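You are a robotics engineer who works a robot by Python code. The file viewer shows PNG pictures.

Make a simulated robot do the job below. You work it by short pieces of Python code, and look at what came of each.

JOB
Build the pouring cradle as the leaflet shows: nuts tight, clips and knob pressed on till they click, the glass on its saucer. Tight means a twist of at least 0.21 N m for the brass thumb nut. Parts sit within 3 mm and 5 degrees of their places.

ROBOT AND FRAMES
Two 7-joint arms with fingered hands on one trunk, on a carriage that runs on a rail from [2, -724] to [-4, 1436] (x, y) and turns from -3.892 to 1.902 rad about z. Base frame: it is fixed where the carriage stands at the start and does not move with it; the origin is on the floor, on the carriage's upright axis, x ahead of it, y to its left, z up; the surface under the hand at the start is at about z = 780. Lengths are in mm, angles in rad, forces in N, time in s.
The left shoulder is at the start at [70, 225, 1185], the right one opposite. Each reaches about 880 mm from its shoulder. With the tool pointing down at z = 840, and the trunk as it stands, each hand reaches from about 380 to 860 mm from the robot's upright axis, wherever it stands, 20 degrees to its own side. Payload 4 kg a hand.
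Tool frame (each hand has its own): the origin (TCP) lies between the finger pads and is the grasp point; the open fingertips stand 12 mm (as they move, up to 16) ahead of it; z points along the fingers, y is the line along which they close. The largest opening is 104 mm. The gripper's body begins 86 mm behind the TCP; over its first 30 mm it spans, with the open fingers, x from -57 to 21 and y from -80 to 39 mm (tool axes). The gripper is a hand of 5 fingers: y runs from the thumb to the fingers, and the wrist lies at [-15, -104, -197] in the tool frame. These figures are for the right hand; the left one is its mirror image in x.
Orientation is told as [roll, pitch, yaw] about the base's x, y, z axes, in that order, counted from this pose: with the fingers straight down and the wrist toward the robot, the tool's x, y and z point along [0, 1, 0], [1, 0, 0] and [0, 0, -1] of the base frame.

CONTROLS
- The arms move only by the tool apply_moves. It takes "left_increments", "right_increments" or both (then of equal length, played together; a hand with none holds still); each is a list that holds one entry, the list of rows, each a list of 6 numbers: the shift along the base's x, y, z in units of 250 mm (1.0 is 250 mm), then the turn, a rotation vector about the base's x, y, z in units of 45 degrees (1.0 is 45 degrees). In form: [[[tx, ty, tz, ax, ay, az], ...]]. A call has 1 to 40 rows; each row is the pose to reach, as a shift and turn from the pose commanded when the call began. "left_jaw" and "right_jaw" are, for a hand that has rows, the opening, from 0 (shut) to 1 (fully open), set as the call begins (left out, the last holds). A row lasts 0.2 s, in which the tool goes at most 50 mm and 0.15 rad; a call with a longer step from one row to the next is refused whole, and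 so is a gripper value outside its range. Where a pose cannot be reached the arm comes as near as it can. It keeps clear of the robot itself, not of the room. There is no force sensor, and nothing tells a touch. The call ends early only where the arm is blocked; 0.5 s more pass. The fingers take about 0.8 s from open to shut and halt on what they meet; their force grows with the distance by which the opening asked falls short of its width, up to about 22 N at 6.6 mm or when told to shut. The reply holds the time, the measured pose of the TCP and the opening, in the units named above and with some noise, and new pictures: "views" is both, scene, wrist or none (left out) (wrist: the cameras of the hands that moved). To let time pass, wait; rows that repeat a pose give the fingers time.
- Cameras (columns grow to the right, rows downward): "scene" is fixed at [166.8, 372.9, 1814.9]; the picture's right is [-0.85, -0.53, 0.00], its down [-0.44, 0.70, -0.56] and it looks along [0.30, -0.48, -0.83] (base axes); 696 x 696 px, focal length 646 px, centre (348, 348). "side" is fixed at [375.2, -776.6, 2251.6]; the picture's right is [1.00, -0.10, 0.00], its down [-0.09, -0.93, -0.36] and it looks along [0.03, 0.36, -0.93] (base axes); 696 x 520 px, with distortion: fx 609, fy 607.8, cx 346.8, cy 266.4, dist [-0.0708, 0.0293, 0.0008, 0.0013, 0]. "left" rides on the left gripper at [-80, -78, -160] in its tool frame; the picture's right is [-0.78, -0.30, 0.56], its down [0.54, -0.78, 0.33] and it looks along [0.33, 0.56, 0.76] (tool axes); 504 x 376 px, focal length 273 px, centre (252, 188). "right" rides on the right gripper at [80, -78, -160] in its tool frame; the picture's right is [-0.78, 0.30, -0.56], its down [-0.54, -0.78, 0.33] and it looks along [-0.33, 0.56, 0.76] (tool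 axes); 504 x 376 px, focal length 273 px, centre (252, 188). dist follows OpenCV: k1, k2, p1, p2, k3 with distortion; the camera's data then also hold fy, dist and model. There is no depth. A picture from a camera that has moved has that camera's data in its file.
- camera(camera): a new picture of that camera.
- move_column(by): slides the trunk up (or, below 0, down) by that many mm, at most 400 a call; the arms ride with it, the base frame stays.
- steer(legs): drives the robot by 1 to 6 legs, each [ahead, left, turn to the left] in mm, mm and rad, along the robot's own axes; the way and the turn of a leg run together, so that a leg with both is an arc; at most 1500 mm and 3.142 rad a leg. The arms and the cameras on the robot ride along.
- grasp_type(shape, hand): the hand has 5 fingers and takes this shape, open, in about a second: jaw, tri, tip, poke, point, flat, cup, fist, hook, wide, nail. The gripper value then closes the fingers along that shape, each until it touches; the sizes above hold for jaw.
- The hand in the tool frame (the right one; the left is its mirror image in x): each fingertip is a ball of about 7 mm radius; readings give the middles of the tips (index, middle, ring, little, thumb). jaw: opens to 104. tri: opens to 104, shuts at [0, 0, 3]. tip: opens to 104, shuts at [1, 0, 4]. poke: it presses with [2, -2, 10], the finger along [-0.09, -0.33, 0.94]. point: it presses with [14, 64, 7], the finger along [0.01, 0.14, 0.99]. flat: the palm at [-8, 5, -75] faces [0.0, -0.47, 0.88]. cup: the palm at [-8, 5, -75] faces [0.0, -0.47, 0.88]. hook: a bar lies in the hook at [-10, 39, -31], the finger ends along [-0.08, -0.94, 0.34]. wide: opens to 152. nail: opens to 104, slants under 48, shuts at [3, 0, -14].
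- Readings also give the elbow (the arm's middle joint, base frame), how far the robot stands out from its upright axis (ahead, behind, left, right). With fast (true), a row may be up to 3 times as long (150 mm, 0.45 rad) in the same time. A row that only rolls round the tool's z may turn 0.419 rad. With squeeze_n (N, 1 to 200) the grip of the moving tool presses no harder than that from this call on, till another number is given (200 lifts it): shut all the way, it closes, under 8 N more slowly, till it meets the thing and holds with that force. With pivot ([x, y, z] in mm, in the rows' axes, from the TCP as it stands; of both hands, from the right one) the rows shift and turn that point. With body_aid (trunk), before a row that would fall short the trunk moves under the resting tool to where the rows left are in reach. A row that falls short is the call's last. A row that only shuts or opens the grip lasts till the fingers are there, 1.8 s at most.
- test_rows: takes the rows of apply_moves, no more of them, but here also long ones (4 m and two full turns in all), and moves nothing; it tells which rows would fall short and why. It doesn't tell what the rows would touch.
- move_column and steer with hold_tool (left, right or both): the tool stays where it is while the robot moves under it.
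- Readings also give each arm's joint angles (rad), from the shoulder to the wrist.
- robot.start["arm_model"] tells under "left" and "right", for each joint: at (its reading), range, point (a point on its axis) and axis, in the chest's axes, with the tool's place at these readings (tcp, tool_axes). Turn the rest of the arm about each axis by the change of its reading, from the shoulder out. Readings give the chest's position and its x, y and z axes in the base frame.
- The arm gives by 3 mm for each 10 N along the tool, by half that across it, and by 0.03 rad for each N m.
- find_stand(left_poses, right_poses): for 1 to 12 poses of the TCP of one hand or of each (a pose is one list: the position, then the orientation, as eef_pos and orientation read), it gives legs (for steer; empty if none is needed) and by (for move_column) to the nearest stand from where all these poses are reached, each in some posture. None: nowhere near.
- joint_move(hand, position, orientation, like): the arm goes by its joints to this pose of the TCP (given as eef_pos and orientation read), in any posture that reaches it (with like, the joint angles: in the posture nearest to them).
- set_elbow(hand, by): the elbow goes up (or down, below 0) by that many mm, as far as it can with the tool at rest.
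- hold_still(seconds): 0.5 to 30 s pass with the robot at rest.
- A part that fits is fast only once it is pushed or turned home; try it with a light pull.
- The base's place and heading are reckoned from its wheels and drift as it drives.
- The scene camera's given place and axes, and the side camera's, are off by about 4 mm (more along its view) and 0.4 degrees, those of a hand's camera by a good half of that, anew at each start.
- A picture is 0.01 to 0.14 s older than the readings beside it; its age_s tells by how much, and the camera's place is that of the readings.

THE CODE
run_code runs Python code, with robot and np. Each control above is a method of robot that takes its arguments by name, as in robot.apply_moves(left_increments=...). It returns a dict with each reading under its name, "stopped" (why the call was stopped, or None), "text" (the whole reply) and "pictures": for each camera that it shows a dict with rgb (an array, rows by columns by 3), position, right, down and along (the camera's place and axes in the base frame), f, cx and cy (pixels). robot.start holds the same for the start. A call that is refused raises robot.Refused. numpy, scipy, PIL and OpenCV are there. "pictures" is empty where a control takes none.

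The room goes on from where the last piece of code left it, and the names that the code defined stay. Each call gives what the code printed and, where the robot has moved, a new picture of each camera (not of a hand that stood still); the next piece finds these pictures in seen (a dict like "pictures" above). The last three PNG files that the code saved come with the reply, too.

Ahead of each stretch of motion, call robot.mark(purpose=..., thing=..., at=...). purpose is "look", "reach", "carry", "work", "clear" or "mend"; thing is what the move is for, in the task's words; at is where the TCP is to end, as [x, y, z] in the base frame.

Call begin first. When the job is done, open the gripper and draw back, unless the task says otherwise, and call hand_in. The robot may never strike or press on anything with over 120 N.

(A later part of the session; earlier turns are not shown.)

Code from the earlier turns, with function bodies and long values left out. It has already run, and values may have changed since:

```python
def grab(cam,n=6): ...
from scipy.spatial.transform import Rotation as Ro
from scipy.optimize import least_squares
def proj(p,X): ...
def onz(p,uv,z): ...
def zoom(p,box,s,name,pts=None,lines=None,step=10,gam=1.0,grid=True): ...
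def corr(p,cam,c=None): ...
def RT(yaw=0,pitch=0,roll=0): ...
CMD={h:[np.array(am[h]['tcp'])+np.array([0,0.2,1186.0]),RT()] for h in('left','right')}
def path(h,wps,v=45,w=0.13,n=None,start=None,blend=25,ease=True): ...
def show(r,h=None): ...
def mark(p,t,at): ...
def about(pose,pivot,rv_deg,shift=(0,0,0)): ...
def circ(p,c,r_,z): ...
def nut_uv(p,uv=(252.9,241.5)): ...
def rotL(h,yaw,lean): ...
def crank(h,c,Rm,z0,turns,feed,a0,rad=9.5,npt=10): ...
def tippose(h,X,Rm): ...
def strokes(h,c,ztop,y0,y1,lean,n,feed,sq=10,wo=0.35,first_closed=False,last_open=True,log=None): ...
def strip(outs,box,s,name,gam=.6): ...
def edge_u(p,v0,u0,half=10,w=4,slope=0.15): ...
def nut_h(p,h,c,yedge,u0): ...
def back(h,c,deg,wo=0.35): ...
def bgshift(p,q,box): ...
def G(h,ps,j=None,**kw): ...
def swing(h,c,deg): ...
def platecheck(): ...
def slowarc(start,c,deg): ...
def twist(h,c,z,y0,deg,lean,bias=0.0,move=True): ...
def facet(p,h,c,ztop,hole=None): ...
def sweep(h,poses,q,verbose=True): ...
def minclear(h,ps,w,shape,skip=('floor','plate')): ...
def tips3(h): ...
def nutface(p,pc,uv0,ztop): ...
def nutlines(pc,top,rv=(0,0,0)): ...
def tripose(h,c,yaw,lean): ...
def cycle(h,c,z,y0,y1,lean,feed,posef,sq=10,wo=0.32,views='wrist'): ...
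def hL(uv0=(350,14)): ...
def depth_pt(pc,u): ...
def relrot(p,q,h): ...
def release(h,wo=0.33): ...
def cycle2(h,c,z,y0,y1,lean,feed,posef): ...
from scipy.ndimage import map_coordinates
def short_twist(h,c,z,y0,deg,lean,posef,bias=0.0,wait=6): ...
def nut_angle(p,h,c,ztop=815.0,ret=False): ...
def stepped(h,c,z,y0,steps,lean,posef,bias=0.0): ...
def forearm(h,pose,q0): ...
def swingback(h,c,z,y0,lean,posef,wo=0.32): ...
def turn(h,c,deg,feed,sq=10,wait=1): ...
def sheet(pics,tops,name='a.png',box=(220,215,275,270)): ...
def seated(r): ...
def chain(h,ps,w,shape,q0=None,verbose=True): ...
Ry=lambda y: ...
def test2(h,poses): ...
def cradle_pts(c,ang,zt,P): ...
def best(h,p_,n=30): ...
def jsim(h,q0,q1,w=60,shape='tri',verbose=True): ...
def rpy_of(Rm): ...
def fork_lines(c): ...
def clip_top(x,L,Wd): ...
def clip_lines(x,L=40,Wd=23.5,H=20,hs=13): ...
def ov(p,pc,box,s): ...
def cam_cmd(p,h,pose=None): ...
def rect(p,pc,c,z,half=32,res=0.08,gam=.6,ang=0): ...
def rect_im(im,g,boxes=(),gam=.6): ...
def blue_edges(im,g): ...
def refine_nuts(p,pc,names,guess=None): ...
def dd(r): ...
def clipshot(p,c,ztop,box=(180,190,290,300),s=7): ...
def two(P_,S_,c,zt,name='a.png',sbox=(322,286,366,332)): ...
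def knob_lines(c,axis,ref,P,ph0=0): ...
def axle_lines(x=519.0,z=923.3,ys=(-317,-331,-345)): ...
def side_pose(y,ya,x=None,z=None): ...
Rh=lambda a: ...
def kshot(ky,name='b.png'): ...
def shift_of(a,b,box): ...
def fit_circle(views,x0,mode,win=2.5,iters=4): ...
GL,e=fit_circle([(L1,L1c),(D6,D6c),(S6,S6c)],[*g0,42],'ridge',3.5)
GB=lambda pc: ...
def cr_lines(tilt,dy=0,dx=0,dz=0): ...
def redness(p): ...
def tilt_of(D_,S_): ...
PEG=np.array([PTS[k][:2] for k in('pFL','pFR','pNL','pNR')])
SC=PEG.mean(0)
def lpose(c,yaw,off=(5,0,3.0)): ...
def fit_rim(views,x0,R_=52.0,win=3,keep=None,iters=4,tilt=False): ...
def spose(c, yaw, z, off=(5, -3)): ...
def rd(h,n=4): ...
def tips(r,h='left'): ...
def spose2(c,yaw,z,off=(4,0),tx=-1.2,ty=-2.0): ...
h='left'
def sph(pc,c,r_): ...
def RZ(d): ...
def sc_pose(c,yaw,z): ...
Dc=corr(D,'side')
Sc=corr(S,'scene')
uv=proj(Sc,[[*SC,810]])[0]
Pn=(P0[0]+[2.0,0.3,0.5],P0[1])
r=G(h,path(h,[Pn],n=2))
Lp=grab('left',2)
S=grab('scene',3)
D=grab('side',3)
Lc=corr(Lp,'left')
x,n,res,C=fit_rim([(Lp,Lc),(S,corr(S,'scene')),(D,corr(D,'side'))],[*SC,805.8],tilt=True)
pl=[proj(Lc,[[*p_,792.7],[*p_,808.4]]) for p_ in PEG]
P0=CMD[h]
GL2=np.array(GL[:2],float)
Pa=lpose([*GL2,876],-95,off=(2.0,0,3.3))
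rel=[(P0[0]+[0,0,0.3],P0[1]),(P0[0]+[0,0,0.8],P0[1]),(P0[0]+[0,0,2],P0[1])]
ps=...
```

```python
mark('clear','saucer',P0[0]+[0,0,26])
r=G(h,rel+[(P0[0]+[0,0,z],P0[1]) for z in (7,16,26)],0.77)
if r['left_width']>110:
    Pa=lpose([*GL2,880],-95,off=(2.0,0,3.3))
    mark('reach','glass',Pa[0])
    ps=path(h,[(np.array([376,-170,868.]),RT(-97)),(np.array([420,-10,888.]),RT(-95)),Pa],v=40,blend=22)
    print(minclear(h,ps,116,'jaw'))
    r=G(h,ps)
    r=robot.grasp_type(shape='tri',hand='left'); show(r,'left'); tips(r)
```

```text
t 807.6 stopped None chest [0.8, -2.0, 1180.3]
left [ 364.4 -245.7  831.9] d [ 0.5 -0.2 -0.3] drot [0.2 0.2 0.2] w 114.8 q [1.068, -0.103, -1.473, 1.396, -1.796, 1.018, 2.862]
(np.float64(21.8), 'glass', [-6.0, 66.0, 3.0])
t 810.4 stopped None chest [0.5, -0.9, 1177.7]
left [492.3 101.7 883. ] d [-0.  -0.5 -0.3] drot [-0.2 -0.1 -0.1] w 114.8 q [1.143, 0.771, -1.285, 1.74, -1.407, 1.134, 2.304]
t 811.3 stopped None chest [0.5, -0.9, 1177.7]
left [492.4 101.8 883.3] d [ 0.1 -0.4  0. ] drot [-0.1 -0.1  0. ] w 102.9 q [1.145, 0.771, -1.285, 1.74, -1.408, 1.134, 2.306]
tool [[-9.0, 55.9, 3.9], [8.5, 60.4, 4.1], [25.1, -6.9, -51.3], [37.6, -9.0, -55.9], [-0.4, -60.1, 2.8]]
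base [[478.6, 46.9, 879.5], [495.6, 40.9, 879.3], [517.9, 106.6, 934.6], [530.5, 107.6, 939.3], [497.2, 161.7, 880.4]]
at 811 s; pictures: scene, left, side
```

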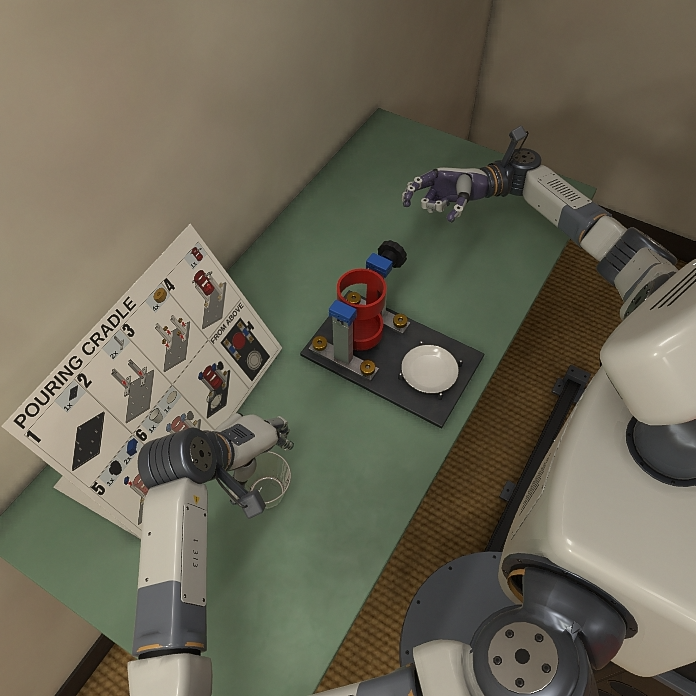

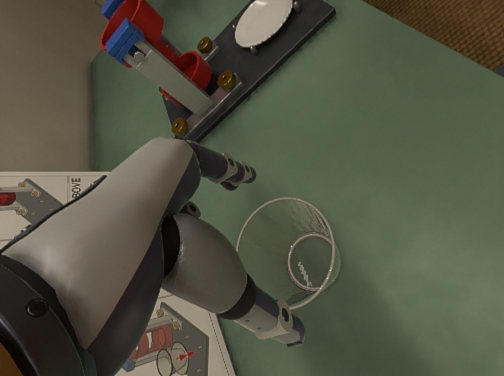

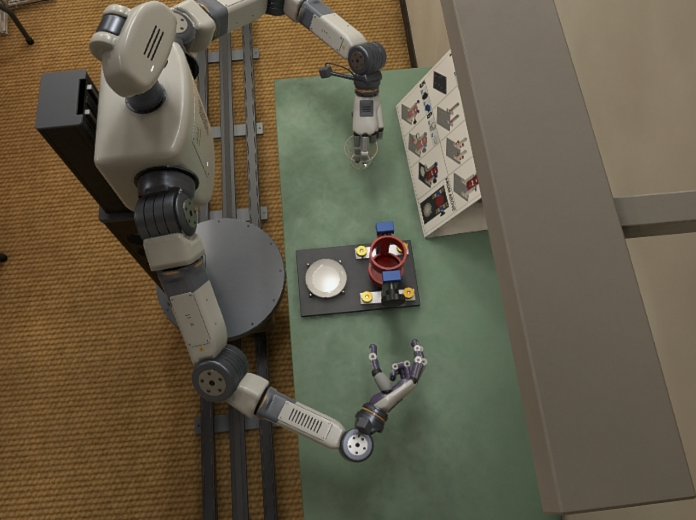

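```python
Lp=grab('left',4); S=grab('scene',6); D=grab('side',6); Lc=corr(Lp,'left'); Sc=corr(S,'scene'); Dc=corr(D,'side')
for V,nm in (([(S,Sc)],'scene'),([(D,Dc)],'side'),([(S,Sc),(D,Dc)],'both')):
    print(nm,fit_rim(V,[369,-243,805.8],tilt=False)[:3])
print('tilt',tilt_of(D,S))
zoom(Lp,[220,180,360,330],6,'a.png',lines=[circ(Lc,GL,43.3,850.5),circ(Lc,GL,27.5,782)],grid=False,gam=.8)
uv=proj(Sc,[[*SC,805]])[0]
zoom(S,[uv[0]-45,uv[1]-45,uv[0]+45,uv[1]+45],9,'b.png',lines=[circ(Sc,SC,52,805.5)]+[proj(Sc,[[*p_,792.7],[*p_,808.4]]) for p_ in PEG],grid=False)
```

```text
scene (array([ 369.2, -240.3,  808.5,   -0. ,   -0. ]), [117], np.float64(0.06))
side (array([ 370. , -242.8,  805.7,    0. ,    0. ]), [118], np.float64(0.07))
both (array([ 369.9, -242.5,  804.9,   -0. ,   -0. ]), [117, 118], np.float64(0.1))
tilt [(941.3, -243, np.float64(455.0), np.float64(565.0)), (825, -250, np.float64(474.75), np.float64(567.5)), (825, -262, np.float64(477.25), np.float64(563.25))]
at 811 s; pictures: a.png, b.png
```

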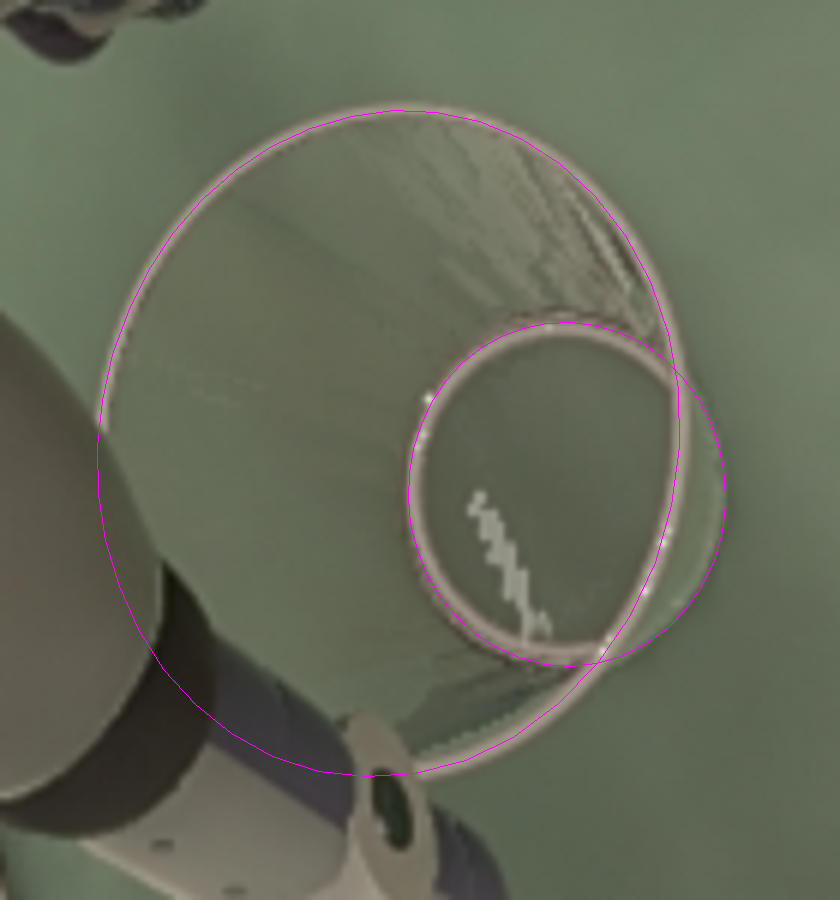

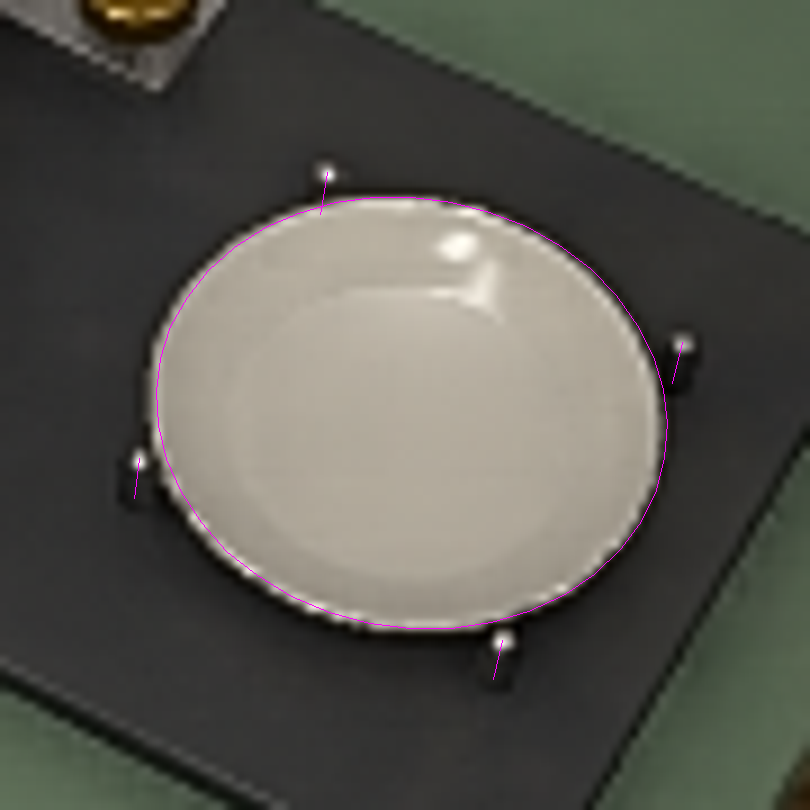

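```python
Pg=lpose([*GL2,837.0],-95,off=(0.0,1.6,3.5))
mark('reach','glass',Pg[0])
r=G(h,path(h,[(Pg[0]+[0,0,26],Pg[1]),Pg],v=12,n=6,blend=6)); tips(r)
r=G(h,[Pg]*3,0.0,squeeze_n=7); TB=tips(r)
Lp=grab('left',3); Lc=corr(Lp,'left')
zoom(Lp,[180,160,380,376],4.5,'a.png',lines=[circ(Lc,GL,43.3,850.5),circ(Lc,GL,27.5,782)],grid=False,gam=.8)
```

```text
t 812.9 stopped None chest [0.5, -0.9, 1177.7]
left [494.4 103.4 839.9] d [-0.  -0.2 -0.6] drot [-0.1 -0.1  0. ] w 103.2 q [1.079, 0.752, -1.309, 1.682, -1.438, 1.082, 2.238]
tool [[-8.6, 58.5, 2.3], [9.7, 59.0, 4.2], [24.8, -7.0, -56.2], [36.0, -7.8, -61.4], [-0.4, -60.1, 2.8]]
base [[480.7, 45.9, 837.7], [498.9, 43.8, 835.8], [519.6, 108.3, 896.1], [530.8, 108.2, 901.4], [499.2, 163.3, 837.0]]
t 814.2 stopped None chest [0.5, -0.9, 1177.7]
left [494.2 103.1 839.6] d [-0.2 -0.5 -0.9] drot [-0.1 -0.1  0. ] w 91.1 q [1.079, 0.752, -1.309, 1.682, -1.438, 1.082, 2.238]
tool [[-7.3, 53.8, 3.5], [9.5, 44.7, 3.9], [24.8, -7.0, -56.2], [36.0, -7.8, -61.4], [-0.7, -55.7, 3.0]]
base [[482.2, 50.1, 836.2], [499.8, 57.7, 835.8], [519.4, 108.0, 895.8], [530.6, 107.9, 901.1], [498.4, 158.6, 836.5]]
at 814 s; pictures: scene, left, side, a.png
```

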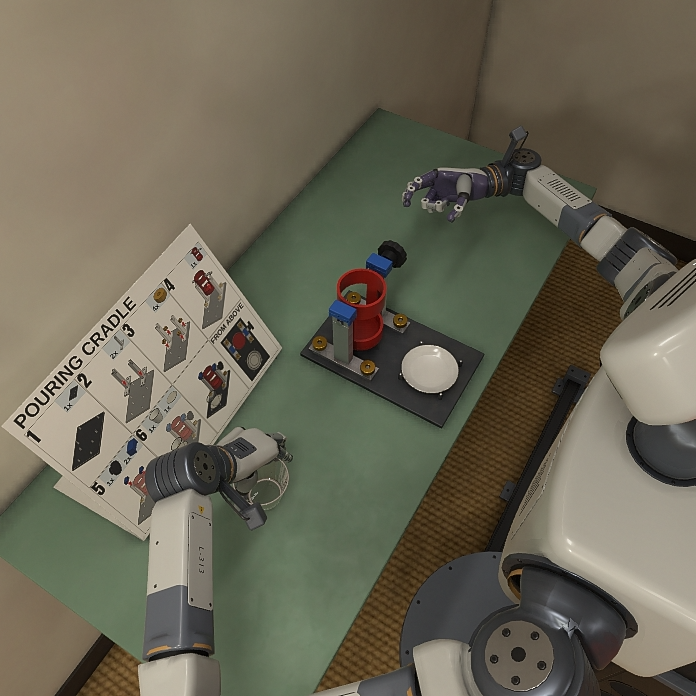

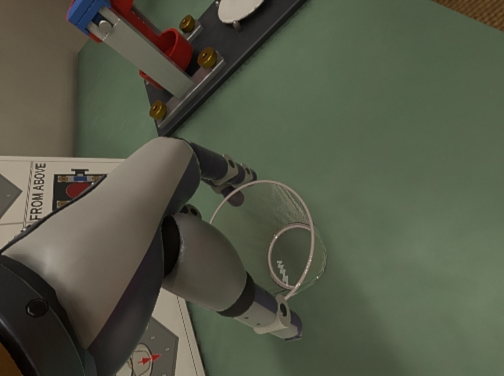

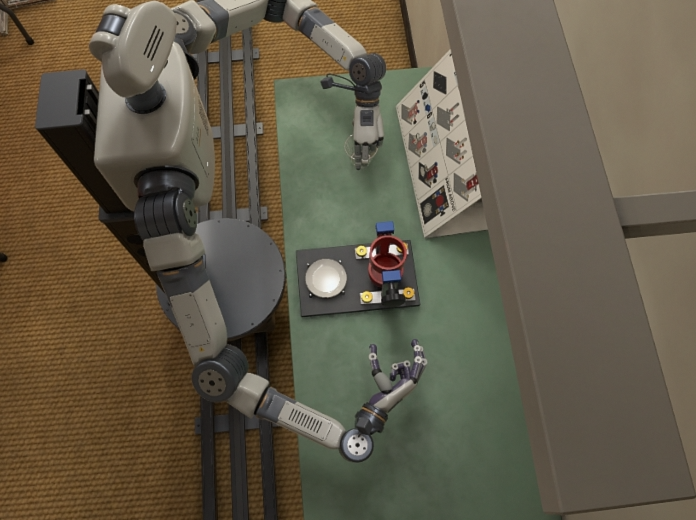

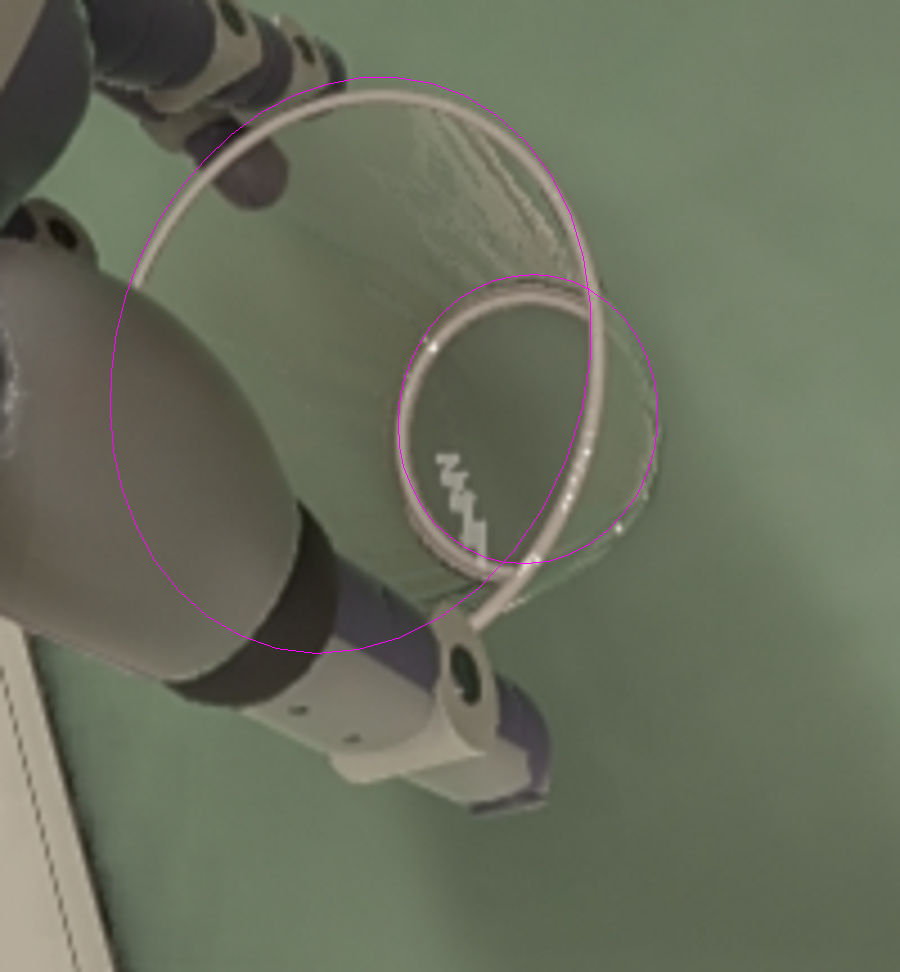

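```python
def glass_pts(x,n=72):
    t=np.linspace(0,2*np.pi,n,endpoint=False); Q=Ro.from_rotvec(np.radians([x[3],x[4],0])).as_matrix()
    rim=x[:3]+np.c_[43.3*np.cos(t),43.3*np.sin(t),0*t]@Q.T
    bas=x[:3]+np.c_[x[5]*np.cos(t),x[5]*np.sin(t),0*t-x[6]]@Q.T
    return rim,bas,x[:3]+Q@np.array([0,0,-69.])
def fit_glass(views,x0,free_shape=False,win=3.0,iters=5,shape=None):
    x=np.array(x0,float)
    for it in range(iters):
        obs=[]
        for p,pc in views:
            for k_ in (0,1):
                uv=proj(pc,glass_pts(x)[k_]); tg=np.roll(uv,-1,0)-np.roll(uv,1,0); n=np.c_[tg[:,1],-tg[:,0]]; n/=np.linalg.norm(n,axis=1)[:,None]
                w_=win*(1.6 if pc['f']<400 else .6)+1; s=np.arange(-w_,w_+.01,.1); im=p['f32']; ch=im[...,0]-0.55*im[...,1]
                smp=lambda q:map_coordinates(ch,[q[...,1]-.5,q[...,0]-.5],order=3,mode='nearest')
                Q_=uv[:,None]+n[:,None]*s[None,:,None]; d_=2.2 if pc['f']<400 else 1.5
                g=smp(Q_)-np.maximum(smp(Q_+n[:,None]*d_),smp(Q_-n[:,None]*d_))*0.5-0.25*(smp(Q_+n[:,None]*d_)+smp(Q_-n[:,None]*d_))
                k=g.argmax(1); e=uv+n*s[k][:,None]; ok=(g.max(1)>7)&(k>1)&(k<len(s)-2); obs.append((pc,k_,e,n,ok))
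        xs=x.copy()
        def f(y):
            P_=glass_pts(y)
            return np.concatenate([((proj(pc,P_[k_])-e)*n).sum(1)[ok] for pc,k_,e,n,ok in obs]+[(y[5:]-np.array(x0[5:]))/(5 if free_shape else .01)])
        sol=least_squares(f,x,loss='cauchy',f_scale=.3); x=sol.x; win=max(.6,win*.6)
    return x,[int(o[4].sum()) for o in obs],np.median(np.abs(sol.fun)).round(2)
Lp=grab('left',3); Lc=corr(Lp,'left')
xg,n,res=fit_glass([(Lp,Lc)],[494,105.5,850.5,0,0,26,66],True); print('on table',xg,n,res,glass_pts(xg)[2])
Lg0=Lp
P0=CMD[h]; mark('carry','glass',P0[0]+[0,0,16])
r=G(h,[(P0[0]+[0,0,z],P0[1]) for z in (3,9,16)]); TB=tips(r)
Lp=grab('left',3); Lc=corr(Lp,'left')
x2,n,res=fit_glass([(Lp,Lc)],xg+[0,0,16,0,0,0,0]); print('lifted',x2,n,res,glass_pts(x2)[2])
zoom(Lp,[180,160,380,376],4.5,'a.png',lines=[proj(Lc,q) for q in glass_pts(x2)[:2]],grid=False,gam=.8)
```

```text
on table [495.4 105.3 850.4  -0.1  -0.2  26.1  67.4] [44, 58] 0.07 [495.7 105.1 781.4]
t 815.4 stopped None chest [0.5, -0.9, 1177.7]
left [494.8 102.7 856.5] d [ 0.4 -0.9  0. ] drot [-0.1 -0.1  0. ] w 89.2 q [1.101, 0.757, -1.299, 1.7, -1.428, 1.103, 2.26]
tool [[-8.7, 52.4, 4.4], [8.8, 42.6, 3.7], [25.5, -6.9, -64.2], [37.8, -7.9, -68.4], [-1.0, -51.4, 4.4]]
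base [[481.6, 51.2, 852.2], [499.9, 59.5, 852.9], [520.7, 107.5, 920.7], [533.0, 107.4, 925.0], [498.3, 154.0, 852.0]]
lifted [496.  102.3 863.3   1.1  -1.7  26.1  67.4] [44, 58] 0.19 [498.1 103.6 794.4]
at 815 s; pictures: scene, left, side, a.png
```

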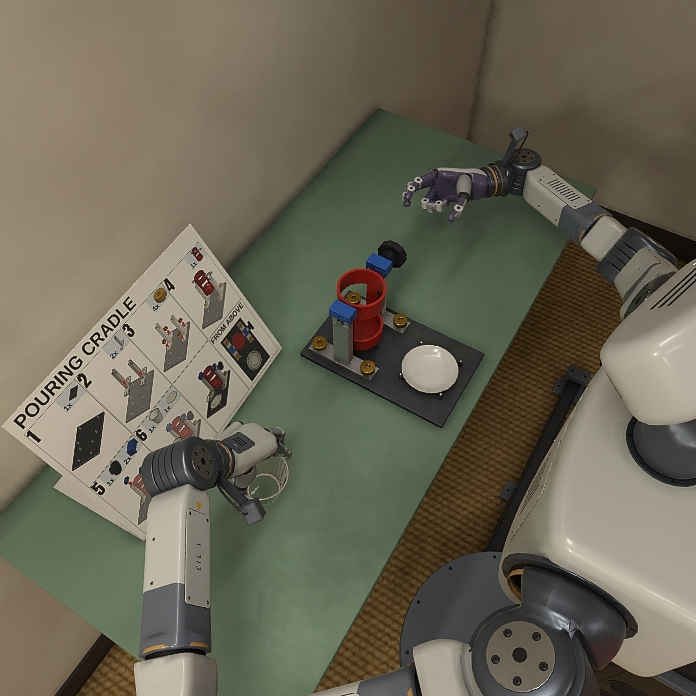

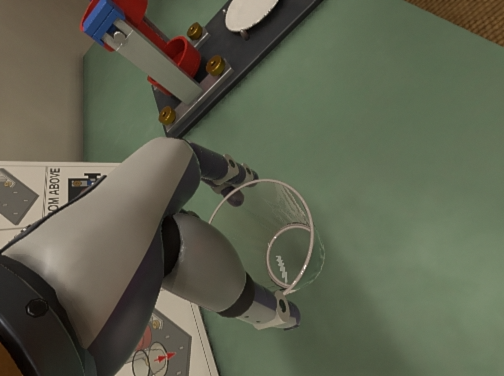

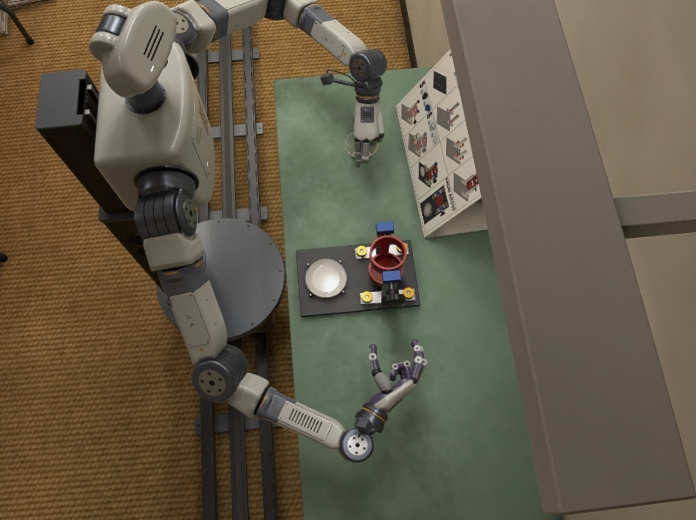

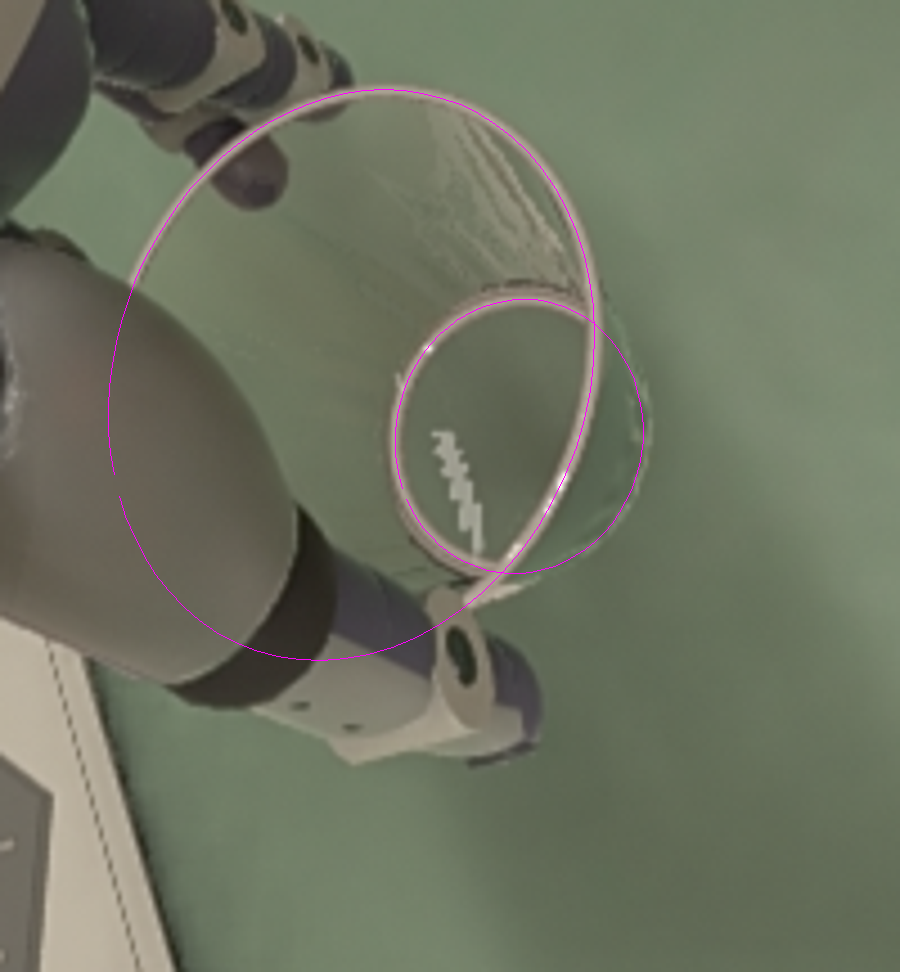

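```python
La=Lp
r2=robot.hold_still(seconds=1.5); TB2=tips(r2); print(r2['left_width'])
Lb=grab('left',3); Lb2=dict(La); Lb2['f32']=Lb['f32']
x3,n,res=fit_glass([(Lb2,corr(Lb2,'left'))],x2); print('after',x3,n,res,glass_pts(x3)[2]); print('delta',(x3-x2).round(2).tolist())
```

```text
tool [[-9.6, 49.8, 5.2], [9.0, 43.7, 3.2], [24.1, -4.4, -66.2], [37.3, -5.4, -71.4], [1.5, -49.7, 3.6]]
base [[480.8, 54.0, 851.0], [499.9, 58.5, 853.0], [519.0, 105.2, 922.3], [532.2, 105.1, 927.6], [500.5, 152.2, 852.4]]
87.4
after [496.2 101.6 863.1   1.8  -1.3  26.1  67.4] [43, 57] 0.16 [497.7 103.8 794.1]
delta [0.19, -0.64, -0.26, 0.7, 0.46, 0.0, -0.0]
at 817 s; pictures: scene, side
```

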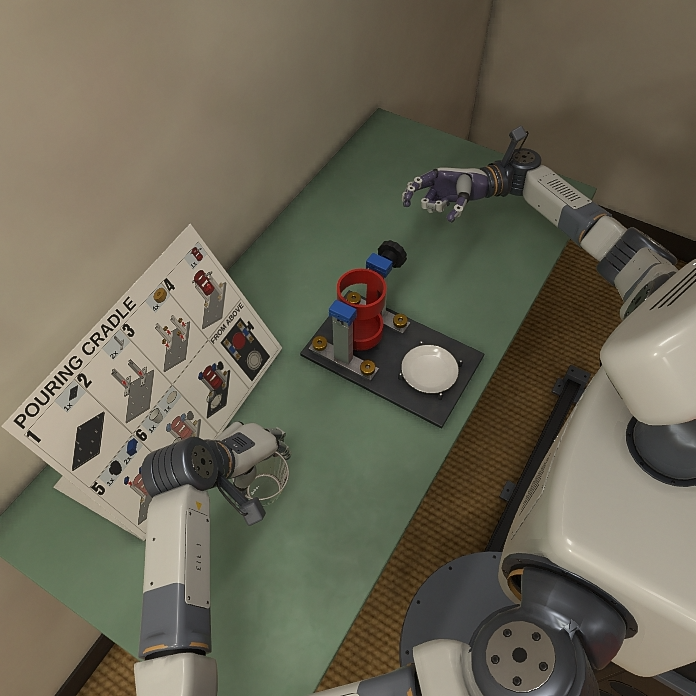

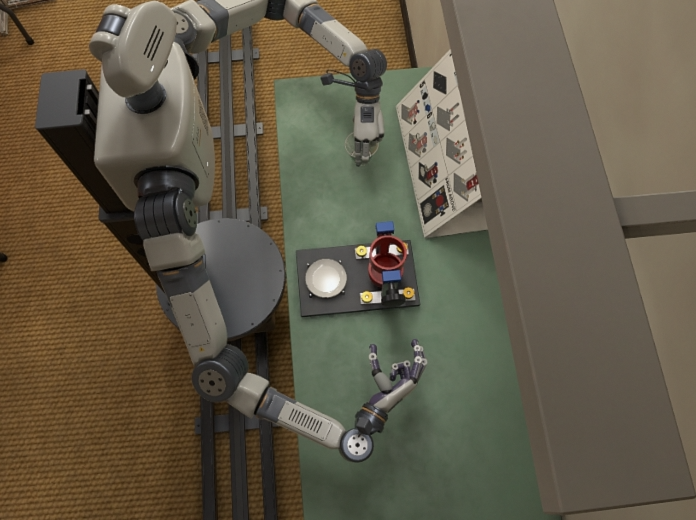

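```python
P0=CMD[h]; b0=np.array([497.5,104.3,794.1])
TG=np.array([369.5,-242.7])
def gl_pose(b): return about(P0,b0,[-1.8,1.3,0],np.array(b,float)-b0)
ps=path(h,[gl_pose([480,85,818]),gl_pose([400,-50,830]),gl_pose([371,-170,830]),gl_pose([*TG,826]),gl_pose([*TG,811])],v=30,blend=16)
print(len(ps),test2(h,ps+[gl_pose([*TG,795])]))
print(minclear(h,ps,90,'tri',skip=('floor','plate','glass')))
for q in ps: print((q[0]+q[1]@(P0[1].T@(b0-P0[0]))).round(),end=' ')
mark('carry','glass',ps[-1][0])
r=G(h,ps); TB=tips(r)
```

```text
16 every row is in reach
left fingertips at the last pose, as now bent (base frame): [[355.0, -291.0, 854.0], [373.0, -286.0, 854.0], [395.0, -237.0, 922.0], [407.0, -238.0, 927.0], [373.0, -192.0, 851.0]]
(np.float64(47.3), 'cradle', [47.0, 14.0, -84.0])
[494. 100. 799.] [482.  87. 813.] [468.  64. 820.] [453.  40. 822.] [439.  15. 824.] [424. -10. 826.] [409. -34. 829.] [398. -60. 830.] [391. -88. 830.] [ 384. -116.  830.] [ 377. -144.  830.] [ 372. -172.  830.] [ 370. -201.  828.] [ 370. -229.  826.] [ 370. -243.  818.] [ 370. -243.  811.] t 820.5 stopped None chest [-0.1, 0.3, 1179.9]
left [ 367.6 -241.6  872.3] d [-0.3 -0.2 -1.1] drot [-0.2 -0.  -0.1] w 87.4 q [1.063, -0.066, -1.398, 1.56, -1.983, 1.075, 3.007]
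tool [[-9.6, 49.8, 5.2], [9.0, 43.7, 3.2], [24.1, -4.4, -66.2], [37.3, -5.4, -71.4], [1.5, -49.7, 3.6]]
base [[353.5, -290.5, 869.1], [372.6, -286.0, 870.5], [393.5, -237.1, 937.8], [406.8, -237.1, 942.7], [373.4, -192.4, 866.9]]
at 820 s; pictures: scene, left, side
```

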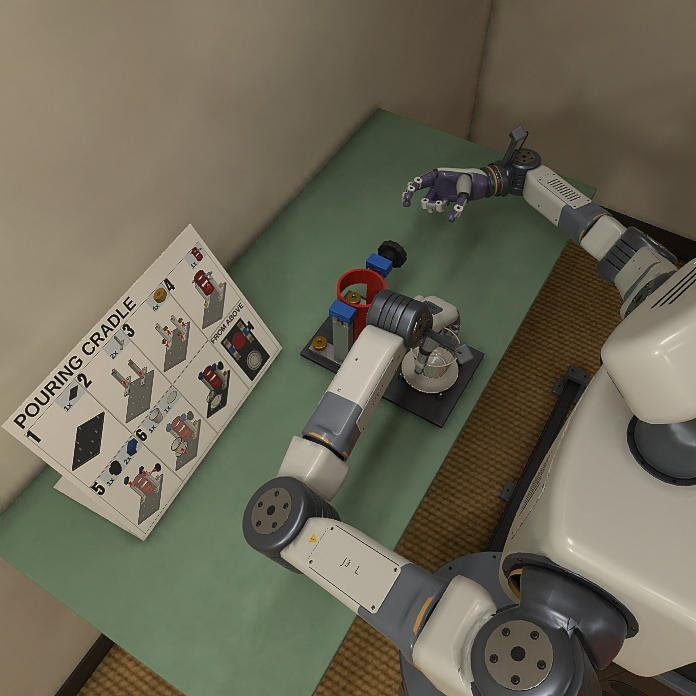

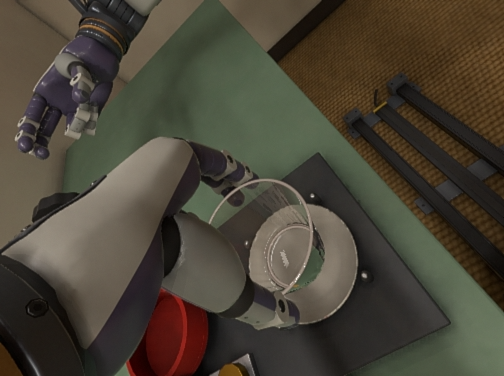

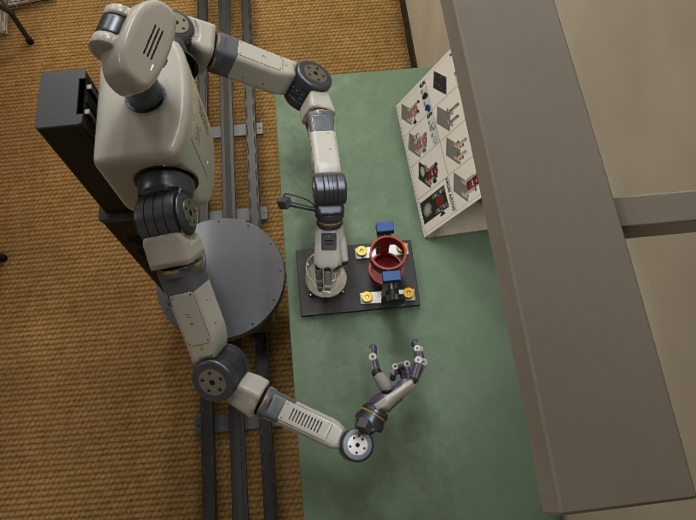

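```python
Lp=grab('left',4); Lc=corr(Lp,'left'); S=grab('scene',3); D=grab('side',3)
x4,n,res=fit_glass([(Lp,Lc)],[369.5,-242.7,878.5,0,0,26.1,67.4],win=2.0); print('glass',x4,n,res,glass_pts(x4)[2])
xs,n,res,Cs=fit_rim([(Lp,Lc)],[369.9,-242.5,805.5],win=2); print('saucer',xs,n,res)
pl=[proj(Lc,[[*p_,792.7],[*p_,808.4]]) for p_ in PEG]
zoom(Lp,[195,165,385,340],5.5,'a.png',lines=[proj(Lc,q) for q in glass_pts(x4)[:2]]+[proj(Lc,Cs)]+pl,grid=False)
zoom(Lp,[195,165,385,340],5.5,'b.png',grid=False)
```

```text
glass [ 368.1 -244.3  879.9   -0.3   -0.3   26.1   67.4] [43, 46] 0.12 [ 368.5 -244.6  810.9]
saucer [ 369.1 -242.9  806.6   -0.     0. ] [88] 0.11
at 820 s; pictures: a.png, b.png
```

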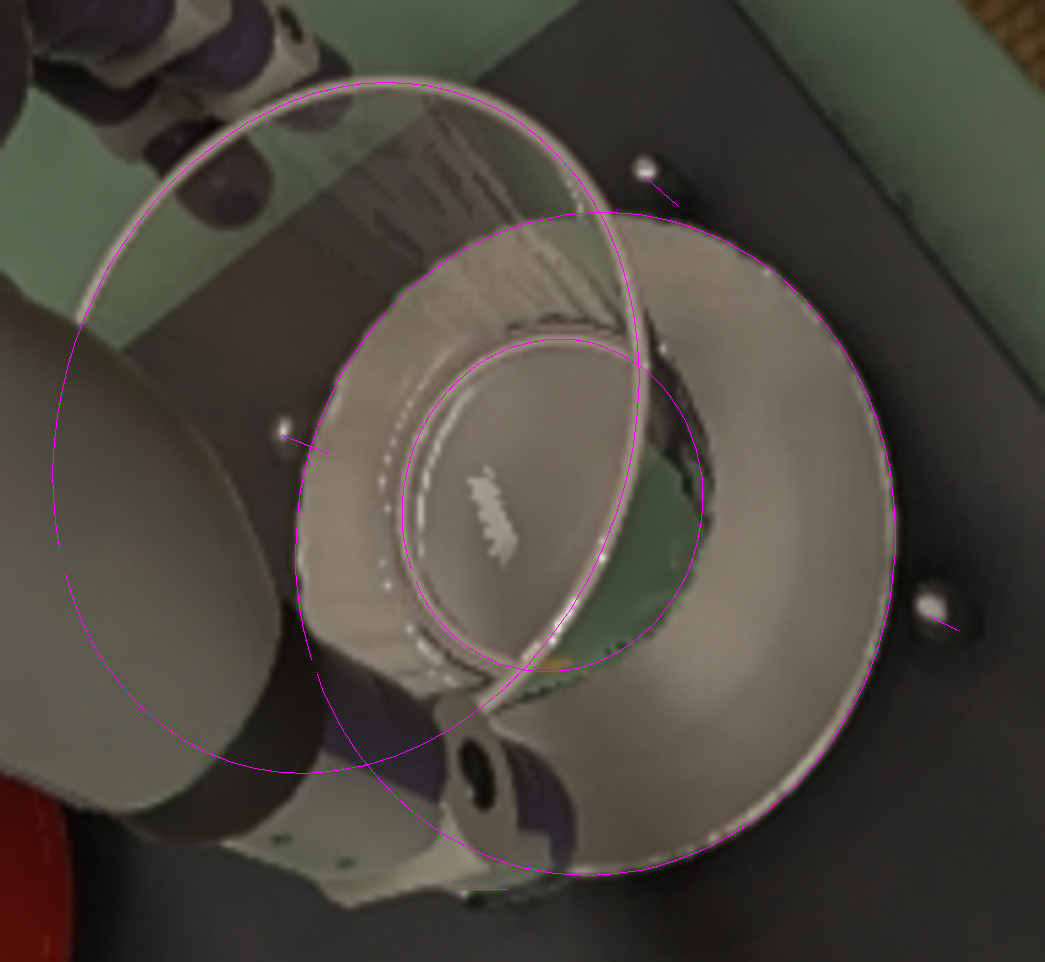

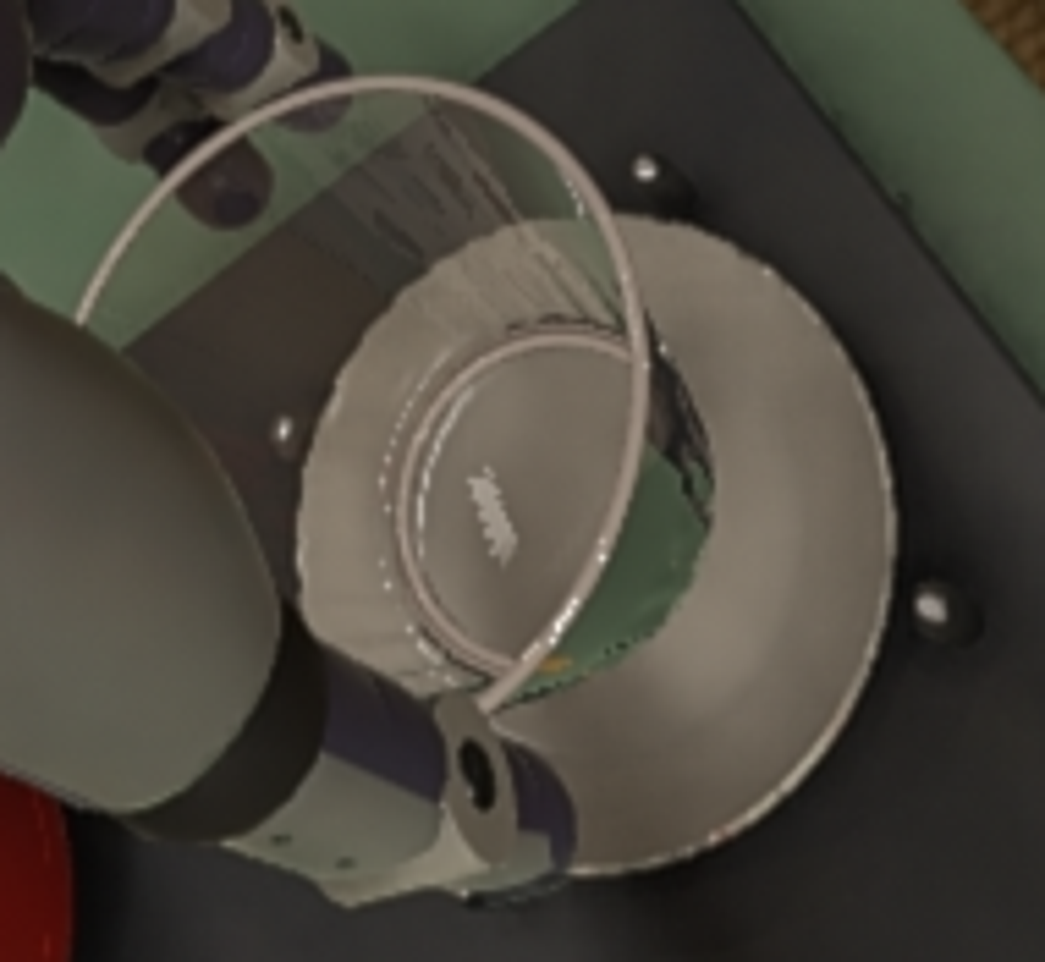

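```python
P0=CMD[h]
Pe=(P0[0]+[0.2,1.4,-15.5],P0[1]); mark('carry','glass',Pe[0])
r=G(h,[(P0[0]+[0.2*a,1.4*a,-z],P0[1]) for a,z in ((.4,2.5),(.9,7),(1,11),(1,13.8),(1,15.5))]); TB=tips(r)
Lp=grab('left',4); Lc=corr(Lp,'left')
x5,n,res=fit_glass([(Lp,Lc)],x4+[0.2,1.4,-14.5,0,0,0,0],win=2.0); print('glass',x5,n,res,glass_pts(x5)[2])
xs,n,res,Cs=fit_rim([(Lp,Lc)],[369.9,-242.5,805.5],win=2); print('saucer',xs,n,res)
zoom(Lp,[195,165,385,340],5.5,'a.png',lines=[proj(Lc,q) for q in glass_pts(x5)[:2]]+[proj(Lc,Cs)],grid=False)
```

```text
t 821.9 stopped None chest [-0.1, 0.2, 1180.2]
left [ 368.4 -240.1  858.6] d [ 0.3 -0.1  0.7] drot [-0.2 -0.   0. ] w 84.1 q [1.058, -0.056, -1.431, 1.546, -1.979, 1.033, 2.997]
tool [[-8.9, 48.2, 4.6], [9.0, 43.1, 4.3], [24.1, -4.4, -66.2], [37.3, -5.4, -71.4], [0.8, -49.9, 2.8]]
base [[355.3, -287.5, 855.9], [373.6, -283.9, 855.7], [394.2, -235.5, 924.1], [407.6, -235.5, 929.0], [373.4, -190.6, 854.0]]
glass [ 370.3 -241.5  865.1    0.6   -0.5   26.1   67.4] [44, 47] 0.14 [ 370.9 -240.7  796.1]
saucer [ 370.  -242.8  805.8   -0.     0. ] [89] 0.11
at 822 s; pictures: scene, left, side, a.png
```

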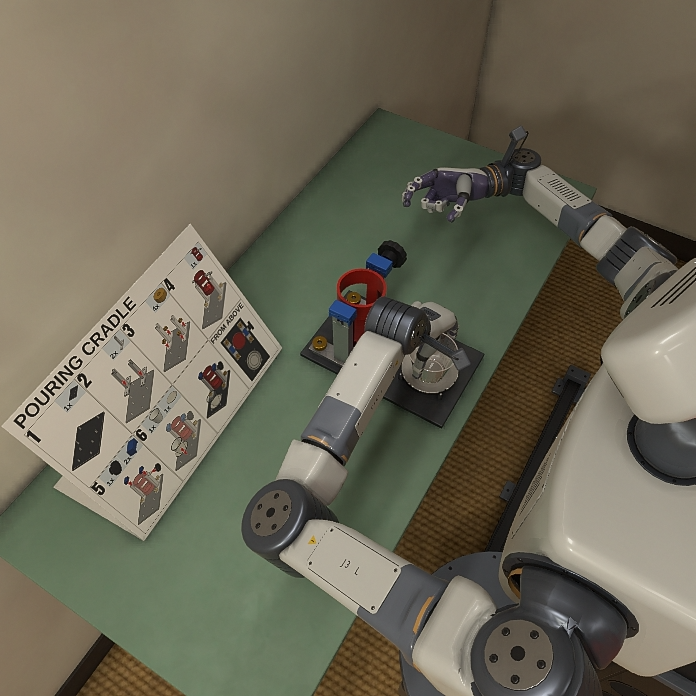

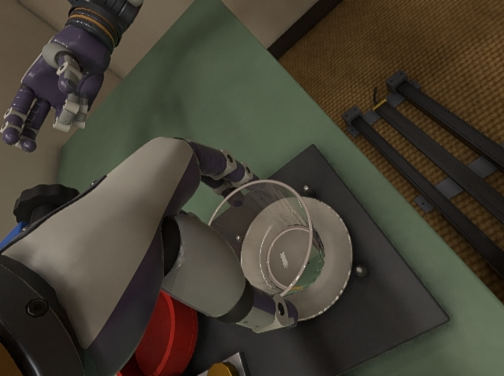

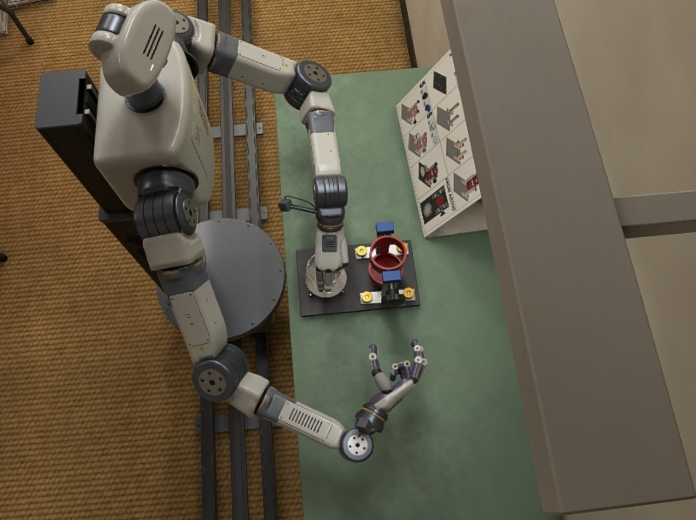

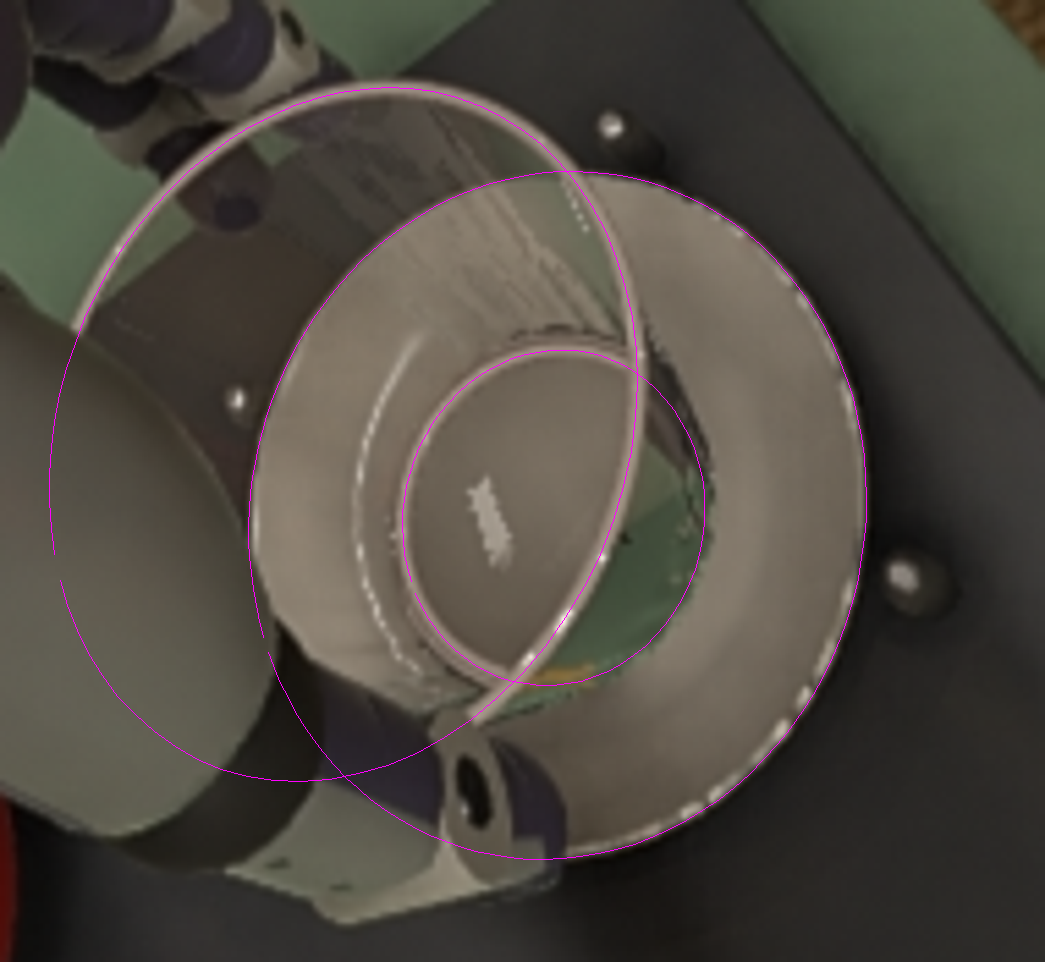

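```python
P0=CMD[h]
Pe=(P0[0]+[-1.3,-2.1,-0.2],P0[1]); mark('carry','glass',Pe[0])
r=G(h,[(P0[0]+np.array(d_),P0[1]) for d_ in ([-.2,-.4,1.5],[-1.2,-2.0,1.7],[-1.3,-2.1,.6],[-1.3,-2.1,-.2])]); TB=tips(r)
Lp=grab('left',4); Lc=corr(Lp,'left')
x6,n,res=fit_glass([(Lp,Lc)],x5+[-1.3,-2.1,0,0,0,0,0],win=2.0); print('glass',x6,n,res,glass_pts(x6)[2])
xs,n,res,Cs=fit_rim([(Lp,Lc)],[369.9,-242.5,805.5],win=2); print('saucer',xs,n,res)
zoom(Lp,[195,165,385,340],5.5,'a.png',lines=[proj(Lc,q) for q in glass_pts(x6)[:2]]+[proj(Lc,Cs)],grid=False)
```

```text
t 823.0 stopped None chest [-0.1, 0.3, 1180.2]
left [ 367.5 -241.7  858.2] d [0.7 0.4 0.5] drot [-0.2 -0.   0. ] w 83.6 q [1.058, -0.061, -1.431, 1.545, -1.984, 1.033, 3.0]
tool [[-8.9, 48.2, 4.6], [9.0, 41.2, 3.8], [24.1, -4.4, -66.2], [37.3, -5.4, -71.4], [-0.2, -50.1, 2.9]]
base [[354.4, -289.1, 855.5], [372.8, -283.6, 855.7], [393.3, -237.1, 923.7], [406.7, -237.1, 928.6], [371.5, -191.9, 853.5]]
glass [ 369.6 -243.   865.     0.7   -0.4   26.1   67.4] [44, 46] 0.15 [ 370.1 -242.2  796. ]
saucer [ 370.8 -242.4  806.4   -0.     0. ] [81] 0.11
at 823 s; pictures: scene, side, a.png
```

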